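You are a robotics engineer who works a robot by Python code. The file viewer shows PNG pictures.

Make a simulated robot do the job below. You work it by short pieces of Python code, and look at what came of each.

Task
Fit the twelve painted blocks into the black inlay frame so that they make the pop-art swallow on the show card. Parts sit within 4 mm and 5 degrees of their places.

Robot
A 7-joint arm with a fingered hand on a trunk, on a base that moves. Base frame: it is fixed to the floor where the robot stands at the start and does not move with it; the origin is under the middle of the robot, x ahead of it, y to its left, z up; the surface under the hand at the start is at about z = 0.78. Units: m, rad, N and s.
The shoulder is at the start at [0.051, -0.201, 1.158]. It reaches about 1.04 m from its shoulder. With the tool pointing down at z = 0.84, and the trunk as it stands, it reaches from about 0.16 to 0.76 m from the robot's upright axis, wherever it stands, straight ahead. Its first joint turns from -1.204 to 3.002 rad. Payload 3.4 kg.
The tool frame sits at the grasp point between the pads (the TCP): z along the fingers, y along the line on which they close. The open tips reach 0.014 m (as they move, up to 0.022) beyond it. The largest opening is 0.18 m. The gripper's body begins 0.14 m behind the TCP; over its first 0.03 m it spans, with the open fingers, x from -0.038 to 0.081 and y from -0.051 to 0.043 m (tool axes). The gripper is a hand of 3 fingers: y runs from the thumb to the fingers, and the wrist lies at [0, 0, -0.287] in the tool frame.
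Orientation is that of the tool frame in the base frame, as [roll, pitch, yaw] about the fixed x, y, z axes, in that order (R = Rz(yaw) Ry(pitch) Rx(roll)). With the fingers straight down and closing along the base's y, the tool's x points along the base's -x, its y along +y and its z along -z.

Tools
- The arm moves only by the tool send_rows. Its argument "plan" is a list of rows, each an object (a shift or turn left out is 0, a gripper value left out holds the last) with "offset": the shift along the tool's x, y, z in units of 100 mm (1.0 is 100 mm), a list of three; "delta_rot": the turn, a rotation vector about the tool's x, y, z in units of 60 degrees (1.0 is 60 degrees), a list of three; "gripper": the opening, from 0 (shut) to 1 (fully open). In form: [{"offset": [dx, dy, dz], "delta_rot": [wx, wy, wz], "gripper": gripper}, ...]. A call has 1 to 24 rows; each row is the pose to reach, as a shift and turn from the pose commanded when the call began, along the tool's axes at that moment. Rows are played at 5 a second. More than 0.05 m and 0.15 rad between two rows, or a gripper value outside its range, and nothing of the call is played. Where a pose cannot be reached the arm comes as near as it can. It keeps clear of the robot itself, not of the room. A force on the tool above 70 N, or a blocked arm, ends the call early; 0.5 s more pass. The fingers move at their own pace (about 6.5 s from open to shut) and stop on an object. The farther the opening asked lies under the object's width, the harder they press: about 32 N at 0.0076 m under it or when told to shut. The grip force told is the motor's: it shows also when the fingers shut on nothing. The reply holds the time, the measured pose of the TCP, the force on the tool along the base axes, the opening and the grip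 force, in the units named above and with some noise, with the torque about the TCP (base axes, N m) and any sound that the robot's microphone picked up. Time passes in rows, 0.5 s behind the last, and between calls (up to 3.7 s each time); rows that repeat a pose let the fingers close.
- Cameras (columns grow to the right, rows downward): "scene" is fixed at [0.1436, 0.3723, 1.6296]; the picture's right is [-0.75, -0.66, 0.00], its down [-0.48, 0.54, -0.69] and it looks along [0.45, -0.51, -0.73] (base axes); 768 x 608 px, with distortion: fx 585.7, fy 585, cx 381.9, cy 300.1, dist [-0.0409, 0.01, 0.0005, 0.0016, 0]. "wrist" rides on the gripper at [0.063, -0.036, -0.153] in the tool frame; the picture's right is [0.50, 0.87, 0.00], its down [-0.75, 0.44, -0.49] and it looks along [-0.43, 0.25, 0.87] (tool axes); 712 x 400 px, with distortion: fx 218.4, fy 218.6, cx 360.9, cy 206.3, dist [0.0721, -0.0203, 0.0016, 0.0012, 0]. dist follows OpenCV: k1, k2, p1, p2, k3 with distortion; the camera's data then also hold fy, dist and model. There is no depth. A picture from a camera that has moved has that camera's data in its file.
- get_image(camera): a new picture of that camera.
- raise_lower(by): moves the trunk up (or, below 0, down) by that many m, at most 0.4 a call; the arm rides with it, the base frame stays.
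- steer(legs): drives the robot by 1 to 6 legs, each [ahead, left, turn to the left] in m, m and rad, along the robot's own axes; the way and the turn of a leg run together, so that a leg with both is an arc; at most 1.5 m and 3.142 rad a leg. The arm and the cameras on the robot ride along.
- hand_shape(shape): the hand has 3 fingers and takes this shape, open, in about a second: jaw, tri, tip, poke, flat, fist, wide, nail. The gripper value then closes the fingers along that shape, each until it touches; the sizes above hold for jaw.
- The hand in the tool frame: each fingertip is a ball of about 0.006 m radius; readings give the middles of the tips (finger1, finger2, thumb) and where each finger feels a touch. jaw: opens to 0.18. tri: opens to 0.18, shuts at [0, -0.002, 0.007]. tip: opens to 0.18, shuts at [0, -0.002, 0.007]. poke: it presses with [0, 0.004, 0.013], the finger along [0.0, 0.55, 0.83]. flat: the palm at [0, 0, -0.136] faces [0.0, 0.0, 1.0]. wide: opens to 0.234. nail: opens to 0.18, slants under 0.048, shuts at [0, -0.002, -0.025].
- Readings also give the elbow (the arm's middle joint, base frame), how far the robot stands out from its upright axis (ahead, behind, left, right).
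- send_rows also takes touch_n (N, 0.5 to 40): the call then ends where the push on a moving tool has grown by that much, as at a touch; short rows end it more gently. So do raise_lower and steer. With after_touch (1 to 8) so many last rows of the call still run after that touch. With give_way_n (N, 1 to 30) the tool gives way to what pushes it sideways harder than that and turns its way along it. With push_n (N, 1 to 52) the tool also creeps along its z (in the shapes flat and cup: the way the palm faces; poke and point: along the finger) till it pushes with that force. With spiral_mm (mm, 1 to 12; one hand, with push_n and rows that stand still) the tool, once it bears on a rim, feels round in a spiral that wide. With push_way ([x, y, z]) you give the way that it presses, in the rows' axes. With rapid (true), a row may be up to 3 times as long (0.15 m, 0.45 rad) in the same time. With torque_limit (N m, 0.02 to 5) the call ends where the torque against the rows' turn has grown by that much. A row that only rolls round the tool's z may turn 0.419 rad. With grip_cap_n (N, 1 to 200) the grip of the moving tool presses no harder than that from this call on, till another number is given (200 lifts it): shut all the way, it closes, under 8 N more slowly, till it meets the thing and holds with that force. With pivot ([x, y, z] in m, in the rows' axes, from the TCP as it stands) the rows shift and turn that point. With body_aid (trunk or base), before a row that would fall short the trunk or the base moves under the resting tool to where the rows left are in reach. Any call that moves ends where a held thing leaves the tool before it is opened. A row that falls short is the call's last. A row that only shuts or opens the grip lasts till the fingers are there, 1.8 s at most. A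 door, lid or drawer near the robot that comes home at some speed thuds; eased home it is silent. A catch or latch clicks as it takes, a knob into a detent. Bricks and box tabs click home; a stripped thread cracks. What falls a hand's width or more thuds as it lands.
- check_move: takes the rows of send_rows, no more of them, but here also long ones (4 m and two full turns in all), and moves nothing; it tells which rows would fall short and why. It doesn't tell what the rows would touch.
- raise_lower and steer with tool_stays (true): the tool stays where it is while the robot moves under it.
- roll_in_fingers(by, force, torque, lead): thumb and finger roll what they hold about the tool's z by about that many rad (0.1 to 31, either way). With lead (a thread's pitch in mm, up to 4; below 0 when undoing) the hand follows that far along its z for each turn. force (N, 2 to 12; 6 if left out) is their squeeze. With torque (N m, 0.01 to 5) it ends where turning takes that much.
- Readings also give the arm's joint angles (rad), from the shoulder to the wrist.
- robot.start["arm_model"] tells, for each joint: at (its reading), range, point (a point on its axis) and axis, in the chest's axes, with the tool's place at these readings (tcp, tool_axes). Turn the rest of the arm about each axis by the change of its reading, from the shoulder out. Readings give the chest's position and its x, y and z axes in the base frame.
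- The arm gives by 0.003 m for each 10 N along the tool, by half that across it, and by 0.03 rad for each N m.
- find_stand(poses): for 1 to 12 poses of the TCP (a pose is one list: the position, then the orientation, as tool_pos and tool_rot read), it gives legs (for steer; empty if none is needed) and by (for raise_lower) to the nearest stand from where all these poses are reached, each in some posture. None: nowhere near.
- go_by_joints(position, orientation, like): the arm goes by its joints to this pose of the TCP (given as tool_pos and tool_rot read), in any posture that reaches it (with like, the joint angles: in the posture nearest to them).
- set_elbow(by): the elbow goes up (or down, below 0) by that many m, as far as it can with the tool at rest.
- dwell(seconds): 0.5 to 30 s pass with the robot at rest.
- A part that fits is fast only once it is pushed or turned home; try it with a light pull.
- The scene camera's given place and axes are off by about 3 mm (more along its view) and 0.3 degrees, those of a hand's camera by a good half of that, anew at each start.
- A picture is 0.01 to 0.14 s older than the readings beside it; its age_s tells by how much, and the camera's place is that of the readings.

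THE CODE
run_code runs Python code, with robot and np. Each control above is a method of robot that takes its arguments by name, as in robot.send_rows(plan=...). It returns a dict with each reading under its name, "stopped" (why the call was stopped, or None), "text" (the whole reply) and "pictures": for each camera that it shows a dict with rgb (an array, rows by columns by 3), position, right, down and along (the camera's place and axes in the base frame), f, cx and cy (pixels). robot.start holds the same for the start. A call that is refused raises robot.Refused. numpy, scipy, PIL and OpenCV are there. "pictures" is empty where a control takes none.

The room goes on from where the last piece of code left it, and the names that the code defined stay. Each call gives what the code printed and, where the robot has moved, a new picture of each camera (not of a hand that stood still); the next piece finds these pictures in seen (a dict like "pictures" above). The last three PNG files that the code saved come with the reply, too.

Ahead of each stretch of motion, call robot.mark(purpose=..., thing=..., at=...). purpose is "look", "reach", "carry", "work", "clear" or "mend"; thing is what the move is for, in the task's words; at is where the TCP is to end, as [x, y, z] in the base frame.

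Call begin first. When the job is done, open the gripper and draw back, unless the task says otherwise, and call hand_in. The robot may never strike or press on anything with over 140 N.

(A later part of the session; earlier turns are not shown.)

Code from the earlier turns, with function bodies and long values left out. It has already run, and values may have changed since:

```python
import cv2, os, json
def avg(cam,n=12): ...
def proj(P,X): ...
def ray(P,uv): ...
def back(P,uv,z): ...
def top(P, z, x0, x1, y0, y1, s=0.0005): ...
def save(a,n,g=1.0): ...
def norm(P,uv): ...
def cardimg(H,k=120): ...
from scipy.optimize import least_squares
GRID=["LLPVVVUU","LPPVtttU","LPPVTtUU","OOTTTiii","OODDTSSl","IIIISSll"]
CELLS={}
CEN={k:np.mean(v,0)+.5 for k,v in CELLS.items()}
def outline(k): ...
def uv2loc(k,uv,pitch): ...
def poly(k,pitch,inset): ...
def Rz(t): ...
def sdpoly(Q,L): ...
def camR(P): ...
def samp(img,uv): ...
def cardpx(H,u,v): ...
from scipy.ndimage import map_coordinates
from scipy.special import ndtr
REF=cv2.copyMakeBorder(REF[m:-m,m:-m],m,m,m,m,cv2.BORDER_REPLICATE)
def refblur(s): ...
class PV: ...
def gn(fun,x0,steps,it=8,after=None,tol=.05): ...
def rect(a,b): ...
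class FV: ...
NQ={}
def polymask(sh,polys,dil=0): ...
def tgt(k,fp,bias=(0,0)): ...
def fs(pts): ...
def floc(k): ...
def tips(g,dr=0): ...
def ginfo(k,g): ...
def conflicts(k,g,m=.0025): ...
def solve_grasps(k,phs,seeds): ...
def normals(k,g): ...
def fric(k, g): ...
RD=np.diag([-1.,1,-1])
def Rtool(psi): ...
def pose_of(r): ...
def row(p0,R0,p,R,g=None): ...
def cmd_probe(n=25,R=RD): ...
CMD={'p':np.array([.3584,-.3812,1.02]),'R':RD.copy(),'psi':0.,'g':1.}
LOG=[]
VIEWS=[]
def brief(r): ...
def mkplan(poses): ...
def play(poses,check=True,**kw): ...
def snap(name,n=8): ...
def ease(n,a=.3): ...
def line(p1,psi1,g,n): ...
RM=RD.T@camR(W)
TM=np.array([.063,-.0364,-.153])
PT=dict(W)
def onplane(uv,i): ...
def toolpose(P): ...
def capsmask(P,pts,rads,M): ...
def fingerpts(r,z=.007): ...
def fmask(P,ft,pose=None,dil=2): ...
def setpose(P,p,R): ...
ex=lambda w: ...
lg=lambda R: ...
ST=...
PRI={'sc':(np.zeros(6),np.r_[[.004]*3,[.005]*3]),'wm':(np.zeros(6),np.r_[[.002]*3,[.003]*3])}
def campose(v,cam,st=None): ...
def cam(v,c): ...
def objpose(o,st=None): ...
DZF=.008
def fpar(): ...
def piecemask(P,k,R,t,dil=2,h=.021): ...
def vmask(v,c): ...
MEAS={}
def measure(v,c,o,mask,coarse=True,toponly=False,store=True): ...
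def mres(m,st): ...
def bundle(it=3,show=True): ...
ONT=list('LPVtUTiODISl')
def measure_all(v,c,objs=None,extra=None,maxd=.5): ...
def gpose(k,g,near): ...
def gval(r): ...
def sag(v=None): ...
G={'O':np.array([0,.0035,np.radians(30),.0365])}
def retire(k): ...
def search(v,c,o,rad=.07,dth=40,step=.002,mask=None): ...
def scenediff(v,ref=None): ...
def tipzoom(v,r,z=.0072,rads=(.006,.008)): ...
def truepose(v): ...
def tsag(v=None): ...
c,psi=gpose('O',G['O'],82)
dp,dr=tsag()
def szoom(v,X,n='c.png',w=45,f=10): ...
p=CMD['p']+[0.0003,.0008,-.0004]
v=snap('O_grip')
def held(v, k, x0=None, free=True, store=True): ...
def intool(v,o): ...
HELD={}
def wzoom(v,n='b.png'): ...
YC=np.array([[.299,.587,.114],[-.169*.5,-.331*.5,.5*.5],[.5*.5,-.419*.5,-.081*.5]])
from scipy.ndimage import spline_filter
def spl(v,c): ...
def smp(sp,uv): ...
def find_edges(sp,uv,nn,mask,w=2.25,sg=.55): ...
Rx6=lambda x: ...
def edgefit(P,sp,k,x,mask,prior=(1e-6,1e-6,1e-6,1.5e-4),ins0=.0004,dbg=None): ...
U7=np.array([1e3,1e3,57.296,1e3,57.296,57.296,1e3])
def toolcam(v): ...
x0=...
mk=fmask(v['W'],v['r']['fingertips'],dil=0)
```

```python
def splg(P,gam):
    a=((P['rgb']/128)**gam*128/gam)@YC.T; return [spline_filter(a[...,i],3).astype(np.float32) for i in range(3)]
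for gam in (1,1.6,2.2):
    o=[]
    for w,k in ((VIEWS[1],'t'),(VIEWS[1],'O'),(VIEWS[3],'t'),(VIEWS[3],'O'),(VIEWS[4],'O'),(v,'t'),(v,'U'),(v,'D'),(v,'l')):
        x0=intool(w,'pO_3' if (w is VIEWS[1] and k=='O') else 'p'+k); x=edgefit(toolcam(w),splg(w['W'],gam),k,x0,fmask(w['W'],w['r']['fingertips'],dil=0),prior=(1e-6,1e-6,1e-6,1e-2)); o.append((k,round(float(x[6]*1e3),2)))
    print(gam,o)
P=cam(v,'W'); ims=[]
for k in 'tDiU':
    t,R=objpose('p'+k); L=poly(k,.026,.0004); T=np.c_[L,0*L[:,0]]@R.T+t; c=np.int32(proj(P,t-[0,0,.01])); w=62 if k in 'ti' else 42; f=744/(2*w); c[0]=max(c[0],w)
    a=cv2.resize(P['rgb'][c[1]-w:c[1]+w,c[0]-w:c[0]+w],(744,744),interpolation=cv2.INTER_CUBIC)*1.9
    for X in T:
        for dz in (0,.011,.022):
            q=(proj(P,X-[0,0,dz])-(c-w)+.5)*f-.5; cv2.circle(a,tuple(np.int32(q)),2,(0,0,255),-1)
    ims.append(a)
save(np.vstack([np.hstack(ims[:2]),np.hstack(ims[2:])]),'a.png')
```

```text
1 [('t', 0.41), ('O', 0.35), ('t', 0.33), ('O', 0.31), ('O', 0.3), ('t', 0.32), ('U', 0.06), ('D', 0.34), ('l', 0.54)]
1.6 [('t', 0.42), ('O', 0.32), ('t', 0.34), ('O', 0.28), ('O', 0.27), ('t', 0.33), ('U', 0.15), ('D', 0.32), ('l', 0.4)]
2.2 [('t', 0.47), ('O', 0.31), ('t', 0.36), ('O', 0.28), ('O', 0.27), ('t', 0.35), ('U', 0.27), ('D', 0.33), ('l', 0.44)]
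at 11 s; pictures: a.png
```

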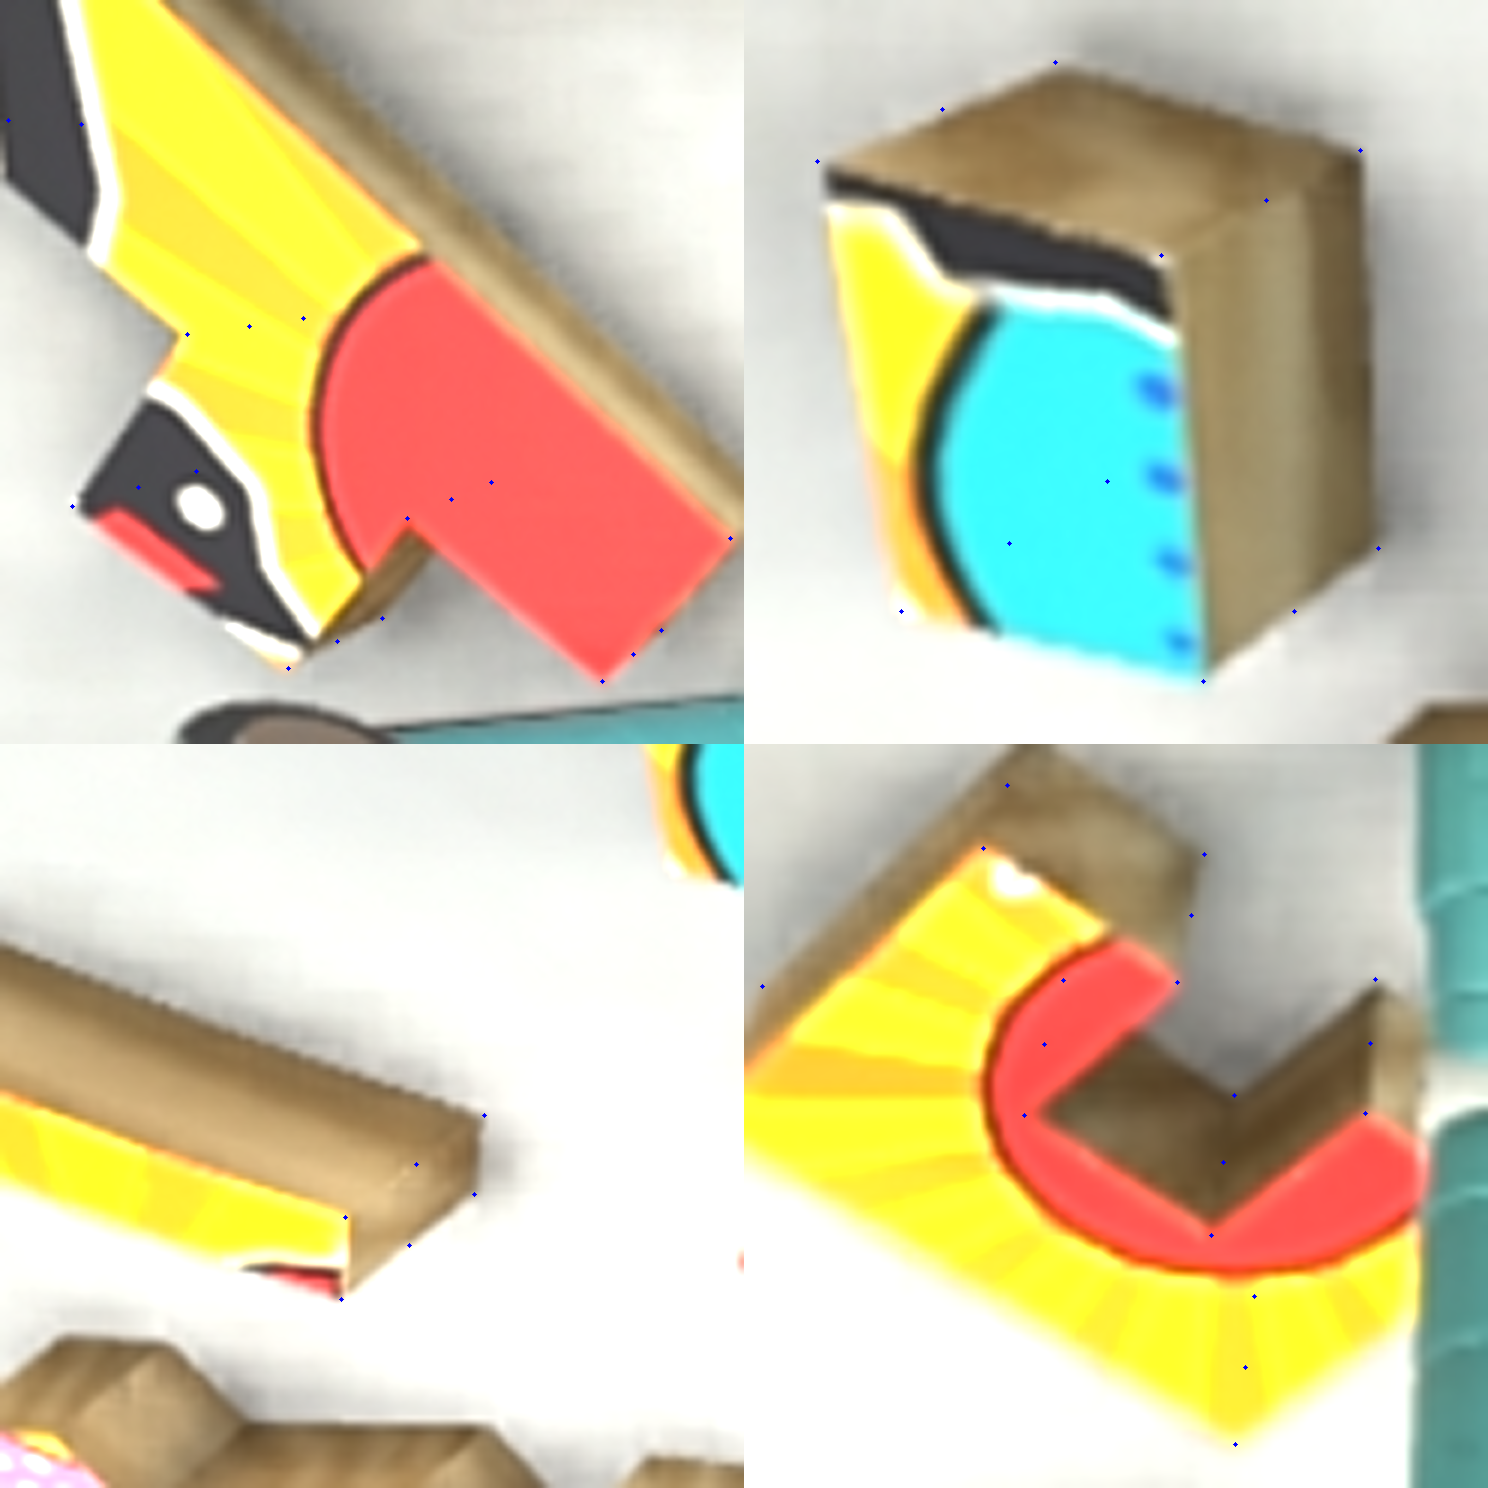

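```python
lin=lambda a:(np.maximum(a,0)/128)**2*64
def spl(v,c):
    if 'spl2'+c not in v: v['spl2'+c]=splg(v[c],2.)
    return v['spl2'+c]
TEX={}; TEXB={}
def maketex(v,k,x0=None):
    P=toolcam(v); mk=fmask(v['W'],v['r']['fingertips'],dil=0); x0=intool(v,'p'+k) if x0 is None else x0
    x=edgefit(P,spl(v,'W'),k,x0,mk,ins0=.00035,dbg=1); print('tex',k,((x-np.r_[x0,0])*U7).round(2))
    u,vv=np.meshgrid((np.arange(960)+.5)/120,(np.arange(720)+.5)/120); Lc=uv2loc(k,np.stack([u,vv],-1),.026); sd=sdpoly(Lc,poly(k,.026,.00035)); near=sd<.002
    q=proj(P,np.c_[Lc[near],np.zeros(near.sum())]@Rx6(x).T+x[[0,1,3]]); T=np.zeros((720,960,3),np.float32); T[near]=lin(samp(v['W']['rgb'],q))
    good=np.zeros((720,960),bool); good[near]=~mk[np.clip(np.int32(q[:,1]+.5),0,399),np.clip(np.int32(q[:,0]+.5),0,711)]; good&=sd<-.0011
    from scipy.ndimage import distance_transform_edt
    i=distance_transform_edt(~good,return_distances=False,return_indices=True); TEX[k]=(T[i[0],i[1]],good)
    for kk in [kk for kk in TEXB if kk[0]==k]: del TEXB[kk]
    r_,c_=np.nonzero(near); return (np.sqrt(TEX[k][0]/64)*128*good[...,None])[r_.min():r_.max(),c_.min():c_.max()]
def texb(k,s):
    key=(k if k in TEX else '*',int(round(np.sqrt(max(s*s-(2.2 if k in TEX else 6)**2,0)))))
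    if key not in TEXB:
        if len(TEXB)>40: TEXB.clear()
        T=TEX[k][0] if k in TEX else lin(REF); TEXB[key]=cv2.GaussianBlur(T,(0,0),key[1]) if key[1] else T
    return TEXB[key]
def edgepts(k):
    L=poly(k,.026,0); pts=[];ns=[]
    for i in range(len(L)):
        e=L[i]-L[i-1]; l=np.linalg.norm(e); e=e/l
        for s in np.arange(.002,l-.0019,.0008): pts.append(L[i-1]+e*s); ns.append([e[1],-e[0]])
    return np.c_[pts,np.zeros(len(pts))],np.c_[ns,np.zeros(len(ns))]
EP={k:edgepts(k) for k in CELLS}
class TV:
    # top face: paint inside plus outline
    def __init__(s,P,sp,k,R,t,mask,emask,edges=True,blur=0):
        s.P=dict(P); s.k=k; s.Rc=camR(P); s.pc=np.array(P['position']); D=np.linalg.norm(t-s.pc); dep=(t-s.pc)@s.Rc[:,2]
        L=poly(k,.026,.0015); M=np.zeros(mask.shape,np.uint8); cv2.fillPoly(M,[np.int32(proj(P,np.c_[L,0*L[:,0]]@R.T+t)*16)],1,shift=4)
        M=cv2.erode(M,np.ones((3,3),np.uint8))>0; s.n0=M.sum(); s.r,s.c=np.nonzero(M&~mask)
        s.d=np.c_[NQ[mask.shape][s.r,s.c],np.ones(len(s.r))]
        if k in TEX and len(s.r):
            u,vv=s.uv(R,t); g=TEX[k][1][np.clip(np.int32(vv),0,719),np.clip(np.int32(u),0,959)]; s.r,s.c,s.d=s.r[g],s.c[g],s.d[g]
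        im=lin(P['rgb']); im=cv2.GaussianBlur(im,(0,0),blur) if blur else im
        s.obs=im[s.r,s.c].astype(float); s.w0=1. if k in TEX else .35; s.w=np.full(len(s.r),s.w0)
        a=proj(P,t+np.array([[0,0,0],[1e-3,0,0],[0,1e-3,0]])); px=1e-3/np.sqrt(abs(np.linalg.det(a[1:]-a[0]))); s.ref=texb(k,px/.026*120*np.hypot(.6,blur))
        pts,ns=EP[k]; F=lambda d:proj(P,(pts-ns*.00035+d)@R.T+t); uv=F(0); tt=F(np.cross([0,0,1],ns)*1e-4)-uv; dens=np.minimum(np.linalg.norm(tt,axis=1)*8,1); tt/=np.linalg.norm(tt,axis=1)[:,None]
        nn=np.c_[tt[:,1],-tt[:,0]]; nn*=np.sign(((F(ns*1e-4)-uv)*nn).sum(1))[:,None]; wd=((F(np.array([0,0,-.021]))-uv)*nn).sum(1)
        e,sd,ok=find_edges(sp,uv,nn,emask); sd=np.where((wd>.1)&(wd<2.2),np.hypot(sd,.35),sd); ok&=edges
        s.pts,s.ns,s.nn,s.tg,s.sd=pts[ok],ns[ok],nn[ok],(uv+nn*e[:,None])[ok],sd[ok]; s.we0=np.sqrt(dens[ok]); s.we=s.we0
    def uv(s,R,t):
        Rr=s.Rc.T@R; o=R.T@(s.pc-t); dl=s.d@Rr; X=o[:2]-dl[:,:2]*(o[2]/dl[:,2:])
        return (CEN[s.k][0]-X[:,1]/.026)*120-.5,(CEN[s.k][1]-X[:,0]/.026)*120-.5
    def res(s,R,t,pitch=.026,inset=.00035,h=0):
        u,vv=s.uv(R,t); tex=np.stack([map_coordinates(s.ref[...,c],[vv,u],order=1,mode='nearest',output=float) for c in range(3)],-1)/50
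        q=s.d[:,:2]-s.d[:,:2].mean(0); q=q/(q.std()+1e-9); pr=[]
        for c in range(3):
            A=np.c_[tex,np.ones(len(u)),tex[:,c:c+1]*q,tex[:,c:c+1]*q*q,tex[:,c]*q[:,0]*q[:,1]]; Aw=A*s.w[:,None]
            pr.append(A@np.linalg.solve(Aw.T@Aw+1e-3*np.eye(9),Aw.T@(s.obs[:,c]*s.w)))
        s.pred=np.stack(pr,1)
        s.re=((proj(setpose(s.P,s.pc,s.Rc),(s.pts-s.ns*inset)@R.T+t)-s.tg)*s.nn).sum(1)/s.sd
        return np.r_[((s.pred-s.obs)*s.w[:,None]).ravel(),6*s.re*s.we]
    def rew(s,c=12): s.w=s.w0/np.sqrt(1+((s.pred-s.obs)**2).sum(1)/c**2); s.we=s.we0/np.sqrt(1+(s.re/1.5)**2)
    def show(s,n=130):
        r0,c0=s.r.min(),s.c.min(); m=max(s.r.max()-r0,s.c.max()-c0)+1; o=[]
        for x in (np.sqrt(np.abs(s.obs)/64)*128,np.sqrt(np.abs(s.pred)/64)*128,128+3*(s.obs-s.pred)):
            a=np.zeros((m,m,3),np.float32); a[s.r-r0,s.c-c0]=x; o.append(cv2.resize(a,(n,n),interpolation=cv2.INTER_CUBIC))
        return np.vstack(o)
measure_old=measure
def measure(v,c,o,mask,emask=None,store=True,coarse=True):
    if c=='S' and o[0]!='q': return measure_old(v,c,o,mask,store=store)
    P=cam(v,c); t,R=objpose(o); x=np.r_[t[:2],ST[o][2]]; z=t[2]; k=o[1:2]; d=t-P['position']; emask=mask if emask is None else emask
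    if o=='F':
        P['rgb']=(P['rgb']/128)**1.7*128/1.2; f0=fpar()
        for sg in ([2.,1.,.6] if coarse else [.6]):
            pv=FV(P,np.r_[x,f0[3:]],mask,sig=sg,marg=max(3,3*sg))
            if len(pv.r)<1500: return None
            x,cov,e=gn(lambda y:np.r_[pv.res(np.r_[y,f0[3:]]),(y-ST['F'][:3])*[2e3,2e3,500]],x,[1e-4,1e-4,1e-3],after=pv.rew)
        e=4.*1.5
    else:
        if np.linalg.norm(d)>2.0*(d@P['along']): return None
        for bl,ed in ([(2,False)] if coarse and c=='W' else [])+[(.8,False),(0,True),(0,True)]:
            pv=TV(P,spl(v,c),k,Rz(x[2]),np.r_[x[:2],z],mask,emask,ed,bl)
            if len(pv.r)<max(.35*pv.n0,150): return None
            xs=x.copy(); x,cov,e=gn(lambda y:np.r_[pv.res(Rz(y[2]),np.r_[y[:2],z]),(y-xs)*[5e3,5e3,300]],x,[1e-4,1e-4,1e-3],after=pv.rew)
        e0=e; e=4.
    t=np.r_[x[:2],z]; R=Rz(x[2]); pc0,Rc0=pv.pc.copy(),pv.Rc.copy(); sh0=ST['Fd'].copy() if o=='F' else np.array([.00035,.022])
    def g(y):
        E=ex(y[3:6]).T; pv.pc=t+E@(pc0-t-y[:3]); pv.Rc=E@Rc0
        return pv.res(np.r_[x,z,sh0+y[6:]]) if o=='F' else pv.res(R,t,.026,*(sh0+y[6:]))
    n=6+len(sh0); stp=np.r_[[5e-5]*3,[1e-3]*3,[5e-5]*len(sh0)]
    J=np.stack([(g(np.eye(n)[j]*stp[j])-g(-np.eye(n)[j]*stp[j]))/2 for j in range(n)],1); r=g(np.zeros(n))
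    Ci=np.linalg.inv(J.T@J+1e-4*np.eye(n)); dl=-(Ci@(J.T@r))*stp; C=Ci*np.outer(stp,stp)*e*e*9
    D=np.linalg.norm(t-pc0); u=(t-pc0)/D; px=D/P['f']; Fl=np.zeros((n,n))
    Fl[:3,:3]=np.eye(3)*(.07*px)**2+np.outer(u,u)*(D*(.0007 if o=='F' else .002))**2
    Fl[3:6,3:6]=np.diag(np.array([.002,.002,.0005] if o=='F' else [.006,.006,.0015])**2); Fl[6:,6:]=np.eye(n-6)*(.12*px)**2; Fl[-1,-1]=(.8*px)**2
    m=dict(v=v,c=c,o=o,t=t,R=R,pc=pc0,Rc=Rc0,sh=sh0,dl=dl,Wt=np.linalg.cholesky(np.linalg.inv(C+Fl)).T,x=x,e=np.sqrt(np.mean(r**2)),img=pv.show(130),n=len(pv.r),cov=cov)
    if store: MEAS[(v['name'],c,o)]=m
    return m
PLACED=[]
def measure_all(v,c='W',skip='',extra=None,maxd=.42,quiet=False):
    P=cam(v,c); mk=vmask(v,c); ims=[]
    if extra is not None: mk=mk|extra
    if 'objs' not in v: v['objs']=['p'+k for k in ONT if k not in skip]+['q'+k for k in PLACED]
    pm={o:piecemask(P,o[1],*objpose(o)[::-1],dil=1,h=.022) for o in v['objs']}; tm={o:piecemask(P,o[1],*objpose(o)[::-1],dil=1,h=0) for o in v['objs']}
    for o in ['F']+v['objs']:
        if c=='W' and np.linalg.norm(objpose(o)[0]-P['position'])>maxd: continue
        m=measure(v,c,o,np.any(list(pm.values())+[mk],0)) if o=='F' else measure(v,c,o,mk,np.any([tm[j] for j in tm if j!=o]+[mk],0))
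        if m:
            ims.append(m['img'])
            if not quiet: print(o,((m['x']-ST[o][:3])*[1e3,1e3,57.3]).round(2),round(m['e'],1),end='; ')
    print(); return np.hstack(ims) if ims else None
ST['sh'][1]=.022; PRI['sh']=(np.array([.00035,.022]),np.array([3e-5,3e-5]))
a=maketex(VIEWS[3],'O'); b=maketex(VIEWS[3],'t'); save(np.hstack([cv2.resize(a,(300,300)),cv2.resize(b,(440,300))]),'a.png')
for key in [key for key in MEAS if key[1]=='W']: del MEAS[key]
for i,w in enumerate(VIEWS):
    w['objs']=[('pO_3' if (k=='O' and i<2) else 'p'+k) for k in ONT if not (k=='O' and i==5)]
    a=measure_all(w,maxd=.62 if i==0 else .45)
bundle(); save(a,'b.png')
```

```text
edges [(54, 0.0), (57, 0.02), (40, -0.05), (54, 0.05)]
tex O [-0.09  0.1  -0.44  0.    0.   -0.    0.3 ]
   edges [(91, -0.02), (21, 0.04), (25, -0.02), (28, -0.04), (23, 0.12), (23, -0.0), (23, -0.02), (19, 0.04)]
tex t [ 0.01 -0.1  -0.1   0.   -0.   -0.    0.35]
F [ 0.32  0.2  -0.05] 3.4; pV [-0.24  0.08  0.11] 1.7; pt [ 0.2  -0.13 -0.19] 3.5; pU [-0.12  0.01 -0.2 ] 1.4; pO_3 [-0.13 -0.15 -0.55] 3.9; 
F [ 0.44  0.54 -0.04] 3.2; pt [ 0.24  0.14 -0.16] 2.9; pU [-0.11 -0.03  0.14] 1.4; pO_3 [ 0.04  0.01 -0.34] 3.6; pD [-0.23  0.16  0.34] 1.7; 
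F [ 0.47  0.19 -0.03] 3.2; pU [-0.06 -0.03  0.05] 1.4; pT [0.17 0.15 0.08] 1.3; pO [-0.14 -0.04 -0.44] 4.6; pl [ 0.1  -0.09 -0.19] 1.6; 
F [ 0.04 -0.14  0.09] 2.1; pt [ 0.1  -0.02 -0.1 ] 0.5; pU [ 0.02 -0.02 -0.15] 1.5; pT [ 0.11  0.06 -0.01] 1.2; pi [-0.22 -0.07  0.05] 1.4; pO [-0.11 -0.09 -0.43] 1.1; pD [-0.11  0.02 -0.39] 1.6; pl [0.16 0.07 0.01] 1.6; 
F [ 0.15 -0.02  0.12] 2.1; pt [ 0.04  0.01 -0.07] 2.1; pU [ 0.02 -0.01 -0.04] 1.6; pi [-0.07 -0.02  0.19] 1.5; pO [-0.1  -0.06 -0.45] 2.6; pD [-0.13  0.11 -0.38] 1.3; pl [ 0.17 -0.04 -0.01] 1.6; 
F [ 0.09 -0.08  0.1 ] 2.0; pt [ 0.06  0.02 -0.07] 1.9; pU [-0.01  0.   -0.02] 1.6; pi [-0.23  0.05  0.24] 1.5; pD [-0.13  0.11 -0.28] 1.3; pl [ 0.16  0.01 -0.1 ] 1.5; 
sc [-1.28  3.58 -1.45 -2.02  1.94 -2.53] +- [1.82 1.29 2.06 1.07 0.97 2.34]
wm [ 0.59 -1.23 -0.37 -2.07 -1.49 -1.25] +- [0.85 0.79 1.81 0.9  0.94 2.33]
zt [797.87] +- [1.84]
F [ 542.   -428.93  101.94   -2.91] +- [0.92 0.98 2.36 0.34]
Fd [ 78.38 104.52  14.01  10.3    8.78] +- [0.17 0.19 0.09 0.14 0.55]
sh [ 0.34 22.  ] +- [0.02 0.03]
vO_hover2 [ 1.07 -0.48  0.44  0.9   0.11  0.47] +- [0.47 0.47 0.43 1.03 0.95 0.52]
vO_down [-0.25 -0.06 -0.36  0.49 -0.01  0.22] +- [0.47 0.47 0.43 1.   0.97 0.53]
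vO_grip [-0.22 -0.09 -0.5   0.75  0.02  0.12] +- [0.47 0.47 0.44 1.05 0.98 0.55]
chi median 1.5 []
at 11 s; pictures: a.png, b.png
```

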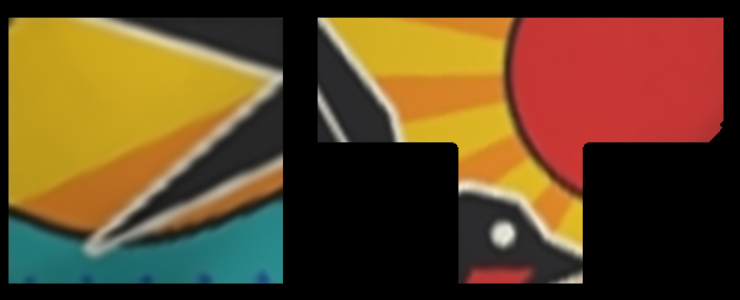

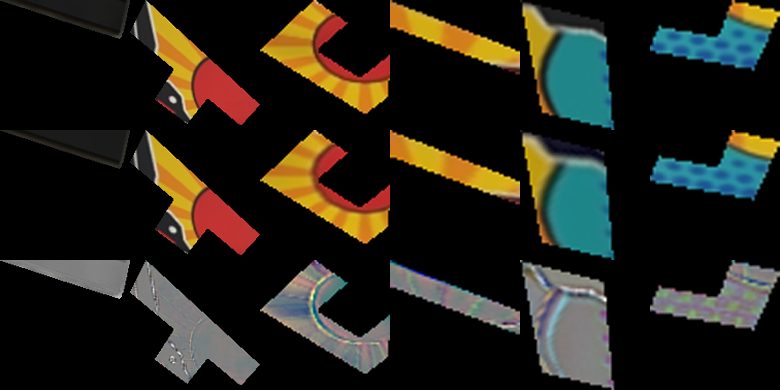

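```python
from scipy.optimize import linprog
KS=list(CELLS); POCK='PDtS'
def pairs(ax):
    g=np.array([list(r) for r in GRID]); g=g if ax==0 else g.T; o=set()
    for r in g:
        r=['#']+list(r)+['#']; o|={(str(a),str(b)) for a,b in zip(r[:-1],r[1:]) if a!=b}
    return sorted(o)
BIAS={k:np.zeros(2) for k in KS}
from scipy.optimize import minimize
for ax in (0,1):
    pr=pairs(ax); gap=lambda d:np.array([(.75 if '#' in (a,b) else .7)+(0 if b=='#' else d[KS.index(b)])-(0 if a=='#' else d[KS.index(a)]) for a,b in pr])
    wt=np.array([3. if (a in POCK or b in POCK) else .6 if '#' in (a,b) else 1. for a,b in pr])
    d=minimize(lambda d:(wt*np.exp(-gap(d)/.5)).sum(),np.zeros(12)).x
    for k in KS: BIAS[k][1-ax]=-d[KS.index(k)]*1e-3
    print([(a+b,round(float(g),2)) for (a,b),g in zip(pr,gap(d))])
print({k:(b*1e3).round(2).tolist() for k,b in BIAS.items()})
def held(v,k,x0=None,free=True,pr=(.001,.02,.02),quiet=False):
    P=toolcam(v); mk=fmask(v['W'],v['r']['fingertips'],dil=0); x=np.array((x0 if x0 is not None else HELD[k])[:6]); xp=x.copy()
    tipm=np.zeros(mk.shape,np.uint8)
    for t in v['r']['fingertips']: cv2.circle(tipm,tuple(np.int32(proj(PT,np.array(t)))),14,1,-1)
    for bl,ed in ((4,False),(2,False),(.8,False),(0,True),(0,True)):
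        pv=TV(P,spl(v,'W'),k,Rx6(x),x[[0,1,3]],mk,mk,ed,bl); n=6 if (free and ed) else 3
        def f(y):
            z=np.r_[y,x[n:]]; return np.r_[pv.res(Rx6(z),z[[0,1,3]]),25*(z[3:]-xp[3:])/pr]
        y,cov,e=gn(f,x[:n],np.array([1e-4,1e-4,1e-3,1e-4,1e-3,1e-3])[:n],after=pv.rew,it=12); x[:n]=y
    if not quiet: print('held',k,(x*U7[:6]).round(2),round(e,1))
    v['heldimg']=pv.show(250); return x
held(v,'O'); HELD['O']=held(v,'O',free=False)
def target(k,off=(0,0)):
    F=ST['F']; return np.r_[F[:2]+Rz(F[2])[:2,:2]@(floc(k)+BIAS[k]+np.array(off)),F[2]]
def tool_for(k,dz,off=(0,0),near=None,dth=0):
    x=target(k,off); h=HELD[k]; psi=x[2]+dth-h[2]; near=CMD['psi'] if near is None else np.radians(near); psi+=np.round((near-psi)/(2*np.pi))*2*np.pi
    return np.r_[x[:2]-Rz(psi)[:2,:2]@h[:2],ST['zt'][0]+DZF+dz-h[3]],psi
def arc(p1,psi1,ztop,g=None,vmax=.036,wmax=.135,g_from=0.,up=.02,dn=.012):
    # rise, cross and sink in one flowing path
    p0=CMD['p'].copy(); p1=np.array(p1,float); s=np.linspace(0,1,801); sm=lambda x:(lambda y:y*y*(3-2*y))(np.clip(x,0,1))
    def trap(x,a=.22):
        t=np.linspace(0,1,401); vv=np.minimum(1,np.minimum(t,1-t)/a); c=np.cumsum(vv); return np.interp(x,t,c/c[-1])
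    D=np.linalg.norm((p1-p0)[:2]); A=abs(psi1-CMD['psi']); nm=int(np.ceil(max(D/vmax,A/wmax,3.5)/.78)); n0=2 if ztop-p0[2]>up else 0; n1=1; N=n0+nm+n1
    nu=max(4,int(np.ceil((ztop-p0[2])/.016))); nd=max(4,int(np.ceil((ztop-p1[2])/.014))); out=[]
    for i in range(1,N+1):
        h=trap((i-n0)/nm); z=p0[2]+(ztop-p0[2])*sm(i/min(nu,N))-(ztop-p1[2])*sm(1-(N-i)/min(nd,N))
        out.append((np.r_[p0[:2]+h*(p1-p0)[:2],z],CMD['psi']+h*(psi1-CMD['psi']),g if i>g_from else None))
    return out
def playlong(poses,**kw):
    n=int(np.ceil(len(poses)/24)); m=int(np.ceil(len(poses)/n))
    for i in range(0,len(poses),m):
        r=play(poses[i:i+m],**kw)
        if r['stopped']: break
    return r
def heldworld(v,k):
    p,R=truepose(v); h=HELD[k]; return p+R@RD@h[[0,1,3]],R@RD@Rx6(h)
def inframe(k,t,th):
    F=ST['F']; return np.r_[Rz(-F[2])[:2,:2]@(t[:2]-F[:2])-floc(k),(th-F[2]+np.pi)%(2*np.pi)-np.pi]
def look_held(k,name,free=True):
    v=snap(name); held(v,k,free=not free); HELD[k]=held(v,k,free=free)
    t,R=heldworld(v,k); a=measure_all(v,skip=k,extra=piecemask(cam(v,'W'),k,R,t,dil=4,h=.022)); bundle(show=False)
    t,R=heldworld(v,k); th=np.arctan2(R[1,0],R[0,0]); b=t-.022*R[:,2]
    print('sag',(np.r_[tsag()]*1e3).round(1),'| foot in frame (up,left,deg)',(inframe(k,b,th)*U7[:3]).round(2),'want',(BIAS[k]*1e3).round(2),'foot above floor',round((b[2]-ST['zt'][0]-DZF+.022)*1e3,2),'tilt',(lg(R@Rz(-th))[:2]*57.3).round(2))
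    wzoom(v); return v
p1,psi1=tool_for('O',.016,(0,-.0015))
robot.mark(purpose='carry',thing='square block with the tail',at=tool_for('O',0)[0].tolist())
ONT.remove('O')
r=playlong(arc(p1-[0.5e-3,-.5e-3,-2.5e-3],psi1,.85))
v=look_held('O','O_over')
```

```text
[('#I', 0.53), ('#L', 0.13), ('#O', 0.1), ('DT', 0.99), ('IS', 1.34), ('LP', 0.93), ('OD', 0.99), ('OT', 1.28), ('PV', 0.93), ('Sl', 0.92), ('TS', 1.2), ('Ti', 0.89), ('Tt', 1.23), ('U#', 0.07), ('VT', 0.79), ('VU', 1.54), ('Vt', 1.32), ('i#', 0.63), ('l#', 0.11), ('tU', 0.92)]
[('#L', 0.32), ('#P', 0.78), ('#U', 0.33), ('#V', 0.06), ('DI', 1.05), ('I#', 0.01), ('LO', 1.83), ('LP', 1.17), ('OI', 0.75), ('PO', 1.36), ('PT', 0.71), ('S#', 0.65), ('Sl', 1.13), ('TD', 1.05), ('TS', 0.75), ('Ui', 0.97), ('Ut', 0.64), ('VT', 1.44), ('Vt', 0.92), ('iS', 0.94), ('il', 1.36), ('l#', 0.23), ('tT', 1.22), ('tU', 0.76), ('ti', 1.03)]
{'L': [0.43, 0.62], 'P': [-0.03, 0.39], 'V': [0.69, 0.16], 'U': [0.42, -0.68], 't': [0.47, -0.45], 'T': [-0.05, 0.08], 'O': [-0.69, 0.65], 'i': [0.14, -0.12], 'D': [-0.4, 0.36], 'S': [-0.1, -0.42], 'l': [-0.52, -0.64], 'I': [-0.74, 0.22]}
held O [-0.37  3.54  0.51 -3.56 -1.8  -0.  ] 3.1
held O [ 0.02  3.69  1.19 -4.38 -0.07 -0.13] 3.2
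{'stopped': None, 't': 14.3, 'tool_pos': [0.5088, -0.3578, 0.8283], 'tool_rot': [-3.14, -0.003, -3.06], 'wrist_force': [0.8, 0.2, -0.7], 'opening': 0.053, 'grasp_force': 10.4, 'fingertips': [[0.0292, 0.0154, 0.0075], [-0.0307, 0.0146, 0.0074], [-0.0002, -0.027, 0.0045]], 'joint angles': [1.026, 1.145, -0.827, 1.733, -1.808, 1.747, 1.962]}
  > touch: [[0.0253, 0.0149, 0.0074], [-0.0264, 0.0148, 0.0065], [0.0002, -0.0218, 0.0053]]
  > joints allow a turn about the tool's z of: [1.047, -4.887]
held O [-0.33  3.46  0.7  -4.38 -0.07 -0.13] 3.5
held O [-0.52  3.35  0.59 -3.91 -0.24 -0.14] 3.4
F [-0.26 -0.04 -0.07] 2.6; pt [-0.91  1.55 -0.05] 3.0; pU [-2.02  2.9   0.21] 1.6; pT [0.81 2.62 0.26] 1.8; pD [-0.21  2.44 -0.29] 1.3; 
sag [ 1.1  0.4 -1.7 -3.6  3.  -2.2] | foot in frame (up,left,deg) [-0.71 -0.67 -0.72] want [-0.69  0.65] foot above floor 17.26 tilt [-0.44  0.02]
at 14 s; pictures: scene, wrist, b.png
```

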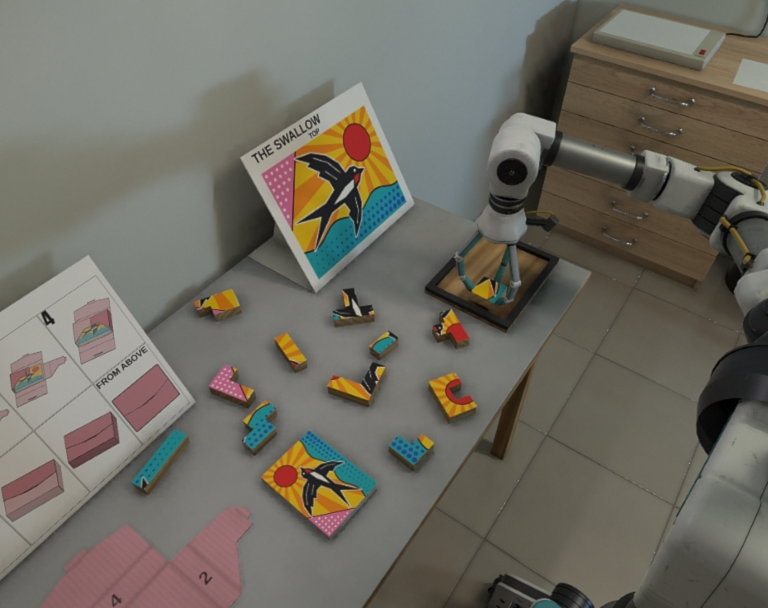

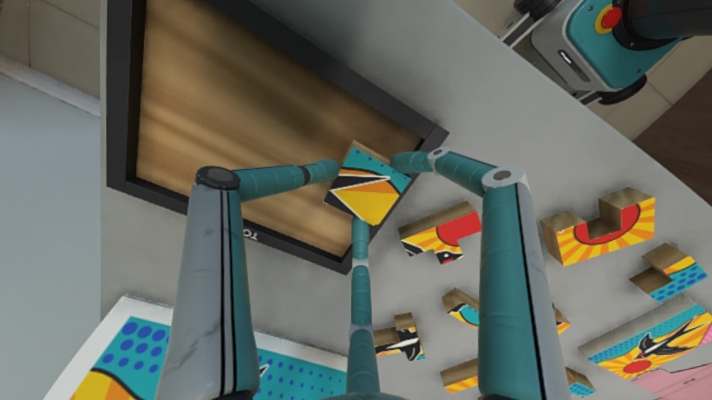

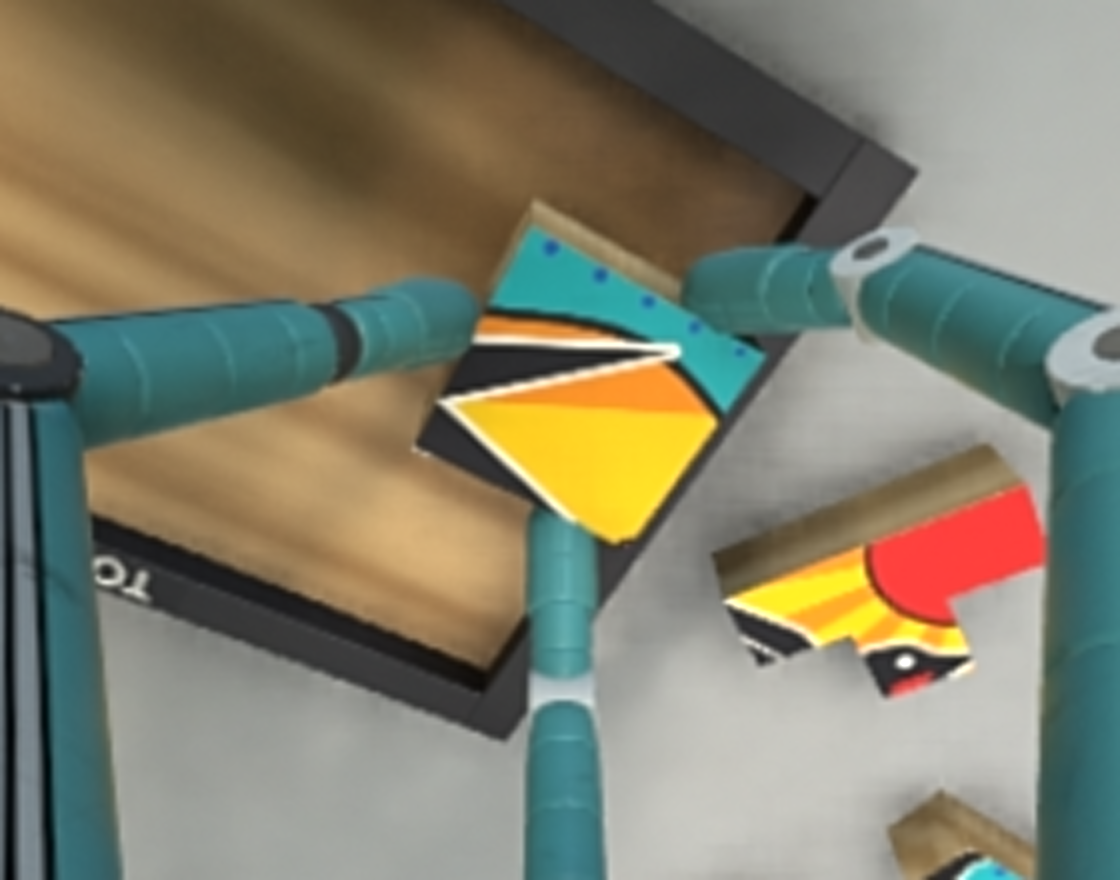

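```python
def aim(k,dz,off=(0,0),v=None,dth=0):
    # command that brings the held block's foot to its place, from the last look
    v=v or VIEWS[-1]; t,R=heldworld(v,k); p,_=truepose(v); th=np.arctan2(R[1,0],R[0,0]); b=t-.022*R[:,2]; x=target(k,off)
    d=(x[2]+dth-th+np.pi)%(2*np.pi)-np.pi; goal=np.r_[x[:2],ST['zt'][0]+DZF-.022+dz]
    return v['cmd']['p']+goal-(p+Rz(d)@(b-p)),v['cmd']['psi']+d
def sink(p1,psi1,n,lead=.5,g=None):
    p0=CMD['p']; o=[]
    for i,s in enumerate(ease(n)):
        h=min(1,(i+1)/n/lead); o.append((np.r_[p0[:2]+h*(p1-p0)[:2],p0[2]+s*(p1[2]-p0[2])],CMD['psi']+h*(psi1-CMD['psi']),g))
    return o
def resync():
    m_,s_=cmd_probe(16,CMD['R']); ft=np.array(LOG[-1][1]['fingertips']); CMD['p']=m_.mean(0)-CMD['R']@ft.mean(0); print('resync',CMD['p'])
bundle()
p1,psi1=aim('O',.0015,(0,-.0006))
r=play(sink(p1,psi1,4,1.),touch_n=3)
if r['stopped']: resync()
v=look_held('O','O_low')
```

```text
sc [-1.82  3.75 -1.03 -1.64  1.8  -2.22] +- [1.79 1.2  2.05 1.02 0.96 2.26]
wm [ 0.26 -0.93 -0.27 -1.67 -1.44 -1.13] +- [0.7  0.66 1.81 0.84 0.87 2.25]
zt [797.85] +- [1.83]
F [ 542.13 -428.72  101.9    -3.21] +- [0.75 0.81 2.28 0.29]
Fd [ 78.47 104.58  14.07  10.41   8.75] +- [0.15 0.17 0.07 0.1  0.55]
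sh [ 0.34 22.  ] +- [0.02 0.03]
vO_down [-0.25 -0.03 -0.27  0.71  0.2   0.37] +- [0.47 0.47 0.4  0.96 0.93 0.5 ]
vO_grip [-0.22 -0.06 -0.41  0.96  0.22  0.26] +- [0.47 0.47 0.41 1.01 0.94 0.53]
vO_over [ 0.84 -0.11 -1.11 -1.49  0.06 -0.88] +- [0.64 0.67 0.41 1.05 1.01 0.52]
chi median 2.0 []
{'stopped': None, 't': 15.8, 'tool_pos': [0.508, -0.3577, 0.8122], 'tool_rot': [-3.141, -0.004, -3.051], 'wrist_force': [0.0, 0.7, 0.2], 'opening': 0.0516, 'grasp_force': 8.6, 'fingertips': [[0.0292, 0.0154, 0.0075], [-0.03, 0.0156, 0.0072], [-0.0001, -0.0261, 0.0051]], 'joint angles': [1.002, 1.143, -0.838, 1.728, -1.822, 1.716, 1.948]}
  > touch: [[0.0251, 0.0152, 0.0072], [-0.0258, 0.0144, 0.007], [-0.0001, -0.0213, 0.005]]
  > joints allow a turn about the tool's z of: [1.047, -4.887]
held O [-0.37  3.83  0.7  -3.91 -0.24 -0.14] 3.6
held O [-0.24  3.9   0.88 -4.23  0.24 -0.22] 3.6
F [ 0.36 -0.8   0.02] 2.8; pt [0.06 0.09 0.08] 2.9; pU [-0.52  0.81  0.  ] 1.6; pT [0.55 0.23 0.17] 1.8; pD [ 0.31  0.28 -0.52] 1.6; 
sag [ 1.3 -0.5 -2.1 -4.   3.8 -5.1] | foot in frame (up,left,deg) [-0.27 -0.07  0.12] want [-0.69  0.65] foot above floor 0.79 tilt [0.03 0.02]
at 16 s; pictures: scene, wrist, b.png
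```

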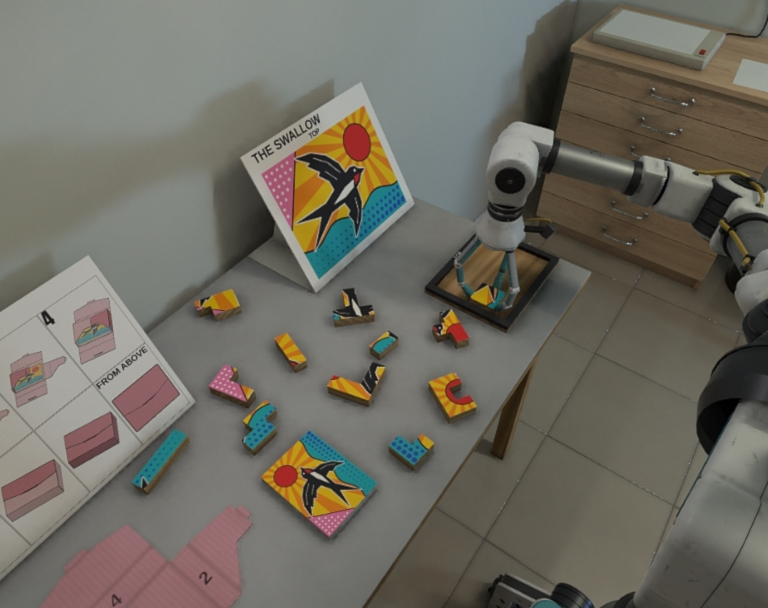

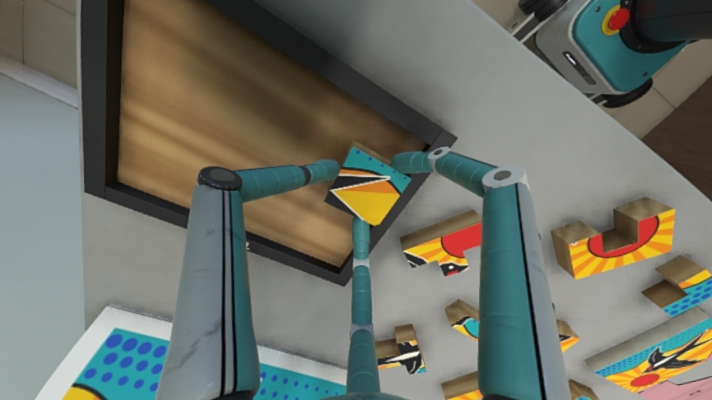

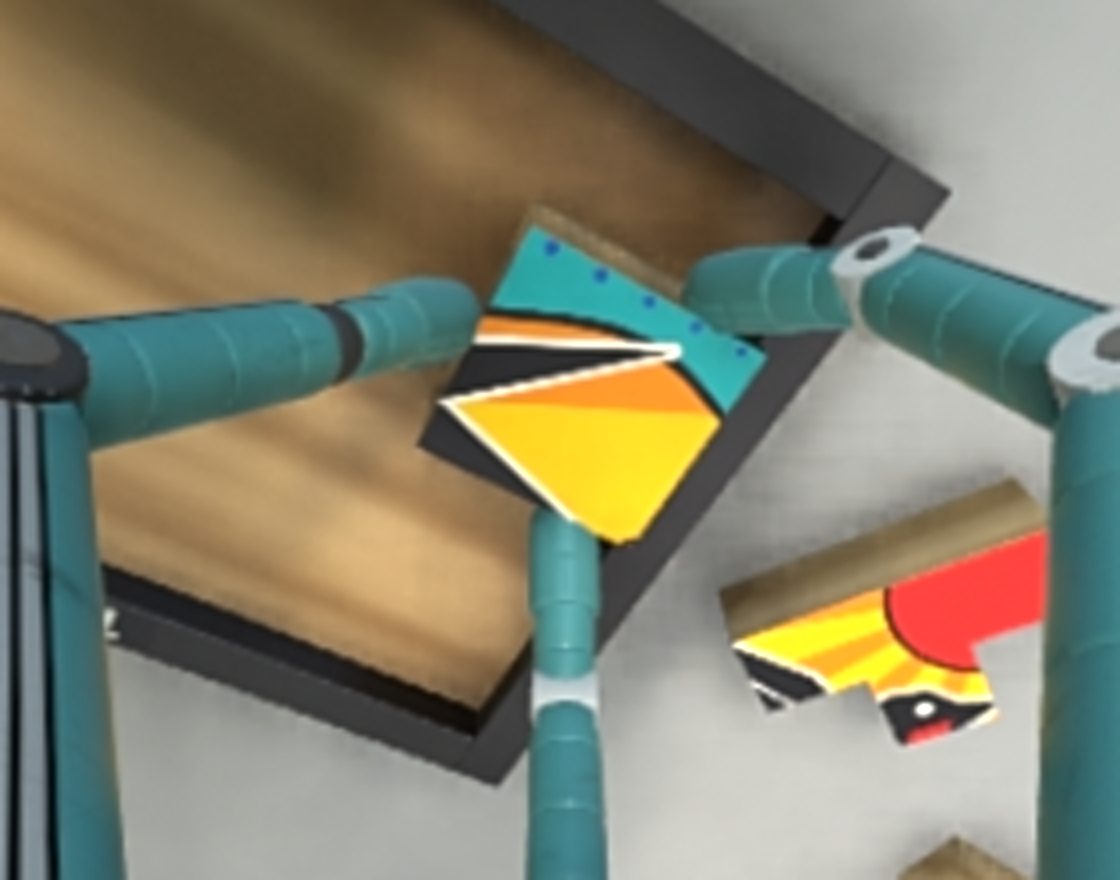

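```python
BIAS['O'][0]=-.00025
p1,psi1=aim('O',-.0001)
r=play([(p1+[0,0,.0005],psi1,None),(p1,psi1,None)])
v=look_held('O','O_set')
def release(k,r_open,up=.026):
    p=CMD['p'].copy(); psi=CMD['psi']; robot.mark(purpose='clear',thing=NAME[k],at=(p+[0,0,up]).tolist())
    r=play([(p,psi,gval(r_open))]+[(p+[0,0,up*s],psi,gval(r_open)) for s in (.15,.55,1)])
    t,R=heldworld(VIEWS[-1],k); ST['q'+k]=np.r_[t[:2],np.arctan2(R[1,0],R[0,0])]; PLACED.append(k)
    v=snap(k+'_clear'); a=measure_all(v); bundle(show=False); report(); wzoom(v); return v
def report():
    for k in PLACED: print('  ',k,(inframe(k,ST['q'+k],ST['q'+k][2])*U7[:3]).round(2),'want',(BIAS[k]*1e3).round(2))
NAME={'O':'square block with the tail','T':'T block with the body','V':'V block with the upper wing','i':'short bar with sun rays','U':'U block with the sun','t':'small T block with the head','l':'small corner block of sea','L':'pink L block','I':'long bar of sea','P':'P block with the wing tip','D':'two-cell block with the wave','S':'S block of sea'}
print(r['wrist_force'])
```

```text
{'stopped': None, 't': 16.9, 'tool_pos': [0.5076, -0.3572, 0.8118], 'tool_rot': [-3.141, -0.004, -3.051], 'wrist_force': [0.3, -0.3, 1.0], 'opening': 0.0523, 'grasp_force': 9.9, 'fingertips': [[0.0292, 0.0154, 0.0075], [-0.0295, 0.0156, 0.0072], [0.0001, -0.0268, 0.0054]], 'joint angles': [1.0, 1.143, -0.838, 1.73, -1.822, 1.714, 1.95]}
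  > touch: [[0.0253, 0.0154, 0.0065], [-0.0264, 0.0148, 0.0073], [0.0004, -0.0211, 0.005]]
  > joints allow a turn about the tool's z of: [1.047, -4.887]
held O [-0.2   3.92  0.64 -4.23  0.24 -0.22] 3.5
held O [-0.27  3.85  0.66 -4.04  0.22  0.03] 3.5
F [ 0.3  -0.6   0.01] 2.7; pt [0.01 0.28 0.06] 2.8; pU [-0.59  0.97 -0.01] 1.5; pT [0.46 0.47 0.21] 1.8; pD [ 0.28  0.52 -0.37] 1.6; 
sag [ 0.9 -0.9 -1.7 -4.   3.8 -3.3] | foot in frame (up,left,deg) [-0.76  0.38 -0.11] want [-0.25  0.65] foot above floor 0.51 tilt [-0.01  0.26]
[0.3, -0.3, 1.0]
at 17 s; pictures: scene, wrist, b.png
```

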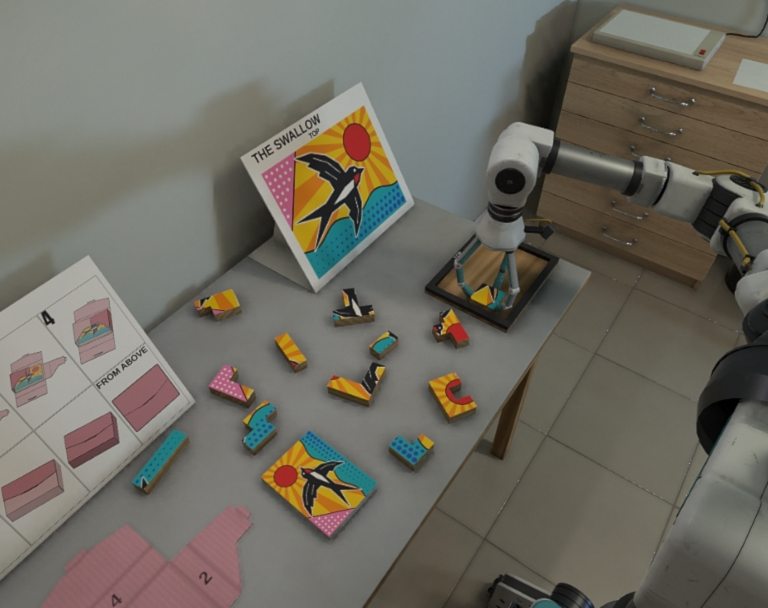

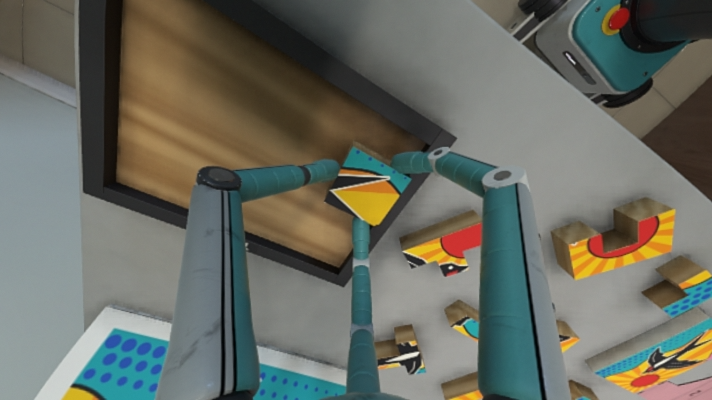

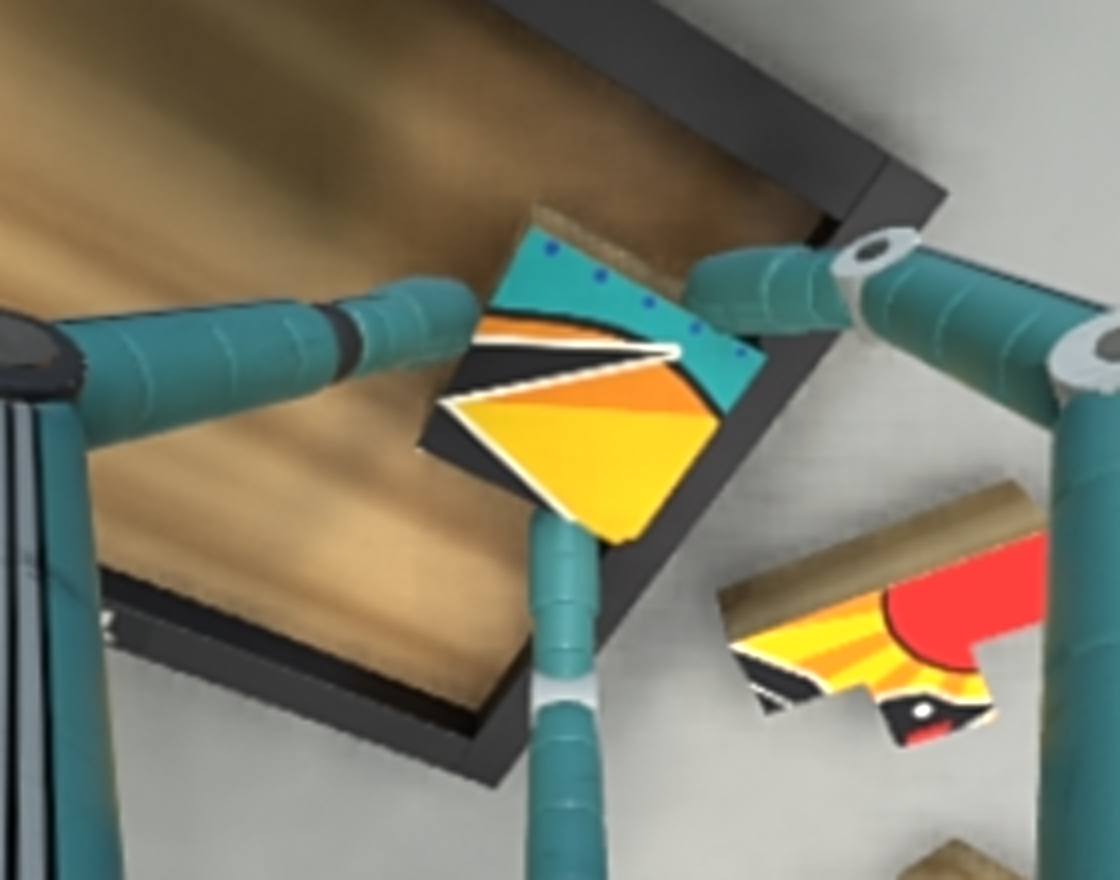

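```python
def release(k,r_open,up=.026,pre=None):
    p,psi=(CMD['p'].copy(),CMD['psi']) if pre is None else pre; robot.mark(purpose='clear',thing=NAME[k],at=(p+[0,0,up]).tolist())
    r=play(([] if pre is None else [(p,psi,None)])+[(p,psi,gval(r_open))]+[(p+[0,0,up*s],psi,gval(r_open)) for s in (.15,.55,1)])
    t,R=heldworld(VIEWS[-1],k); ST['q'+k]=np.r_[t[:2],np.arctan2(R[1,0],R[0,0])]; PLACED.append(k)
    v=snap(k+'_clear'); a=measure_all(v); bundle(show=False); report(); wzoom(v); return v
v=release('O',.040,pre=(CMD['p']+[.0004,.0001,-.0003],CMD['psi']))
bundle()
```

```text
{'stopped': None, 't': 19.2, 'tool_pos': [0.5094, -0.3563, 0.838], 'tool_rot': [-3.141, -0.002, -3.051], 'wrist_force': [-0.8, -0.1, 0.7], 'opening': 0.0677, 'grasp_force': 0.0, 'fingertips': [[0.0352, 0.0201, 0.0073], [-0.0349, 0.0203, 0.0084], [-0.0001, -0.0404, 0.0067]], 'joint angles': [1.042, 1.141, -0.82, 1.735, -1.803, 1.768, 1.955]}
  > joints allow a turn about the tool's z of: [1.047, -4.887]
F [-0.26 -0.15 -0.05] 2.7; pt [-0.48  0.83  0.06] 3.1; pU [-1.12  1.78  0.12] 1.5; pT [0.21 0.83 0.  ] 1.8; pD [-0.21  1.09  0.12] 1.4; qO [ 0.24  1.26 -0.07] 3.5; 
   O [ 0.17  1.28 -0.16] want [-0.25  0.65]
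sc [-2.31  4.24 -0.73 -1.73  1.52 -2.33] +- [1.77 1.11 2.02 0.97 0.95 2.19]
wm [ 0.32 -0.68 -0.21 -1.32 -1.72 -0.77] +- [0.56 0.54 1.8  0.71 0.73 2.18]
zt [797.85] +- [1.82]
F [ 542.08 -428.87  101.79   -3.25] +- [0.59 0.66 2.2  0.23]
Fd [ 78.51 104.68  14.09  10.5    8.72] +- [0.12 0.14 0.05 0.06 0.55]
sh [ 0.33 22.  ] +- [0.02 0.03]
vO_set [ 0.05  0.3  -0.44 -0.51 -0.51 -0.59] +- [0.43 0.44 0.34 0.88 0.88 0.46]
qO [ 508.33 -352.62   99.01] +- [0.54 0.62 2.98]
vO_clear [ 0.61 -0.08 -0.69 -0.57 -0.99  0.07] +- [0.43 0.44 0.34 0.9  0.91 0.46]
chi median 2.1 [(('start', 'S', 'F'), 41)]
at 19 s; pictures: scene, wrist, b.png
```

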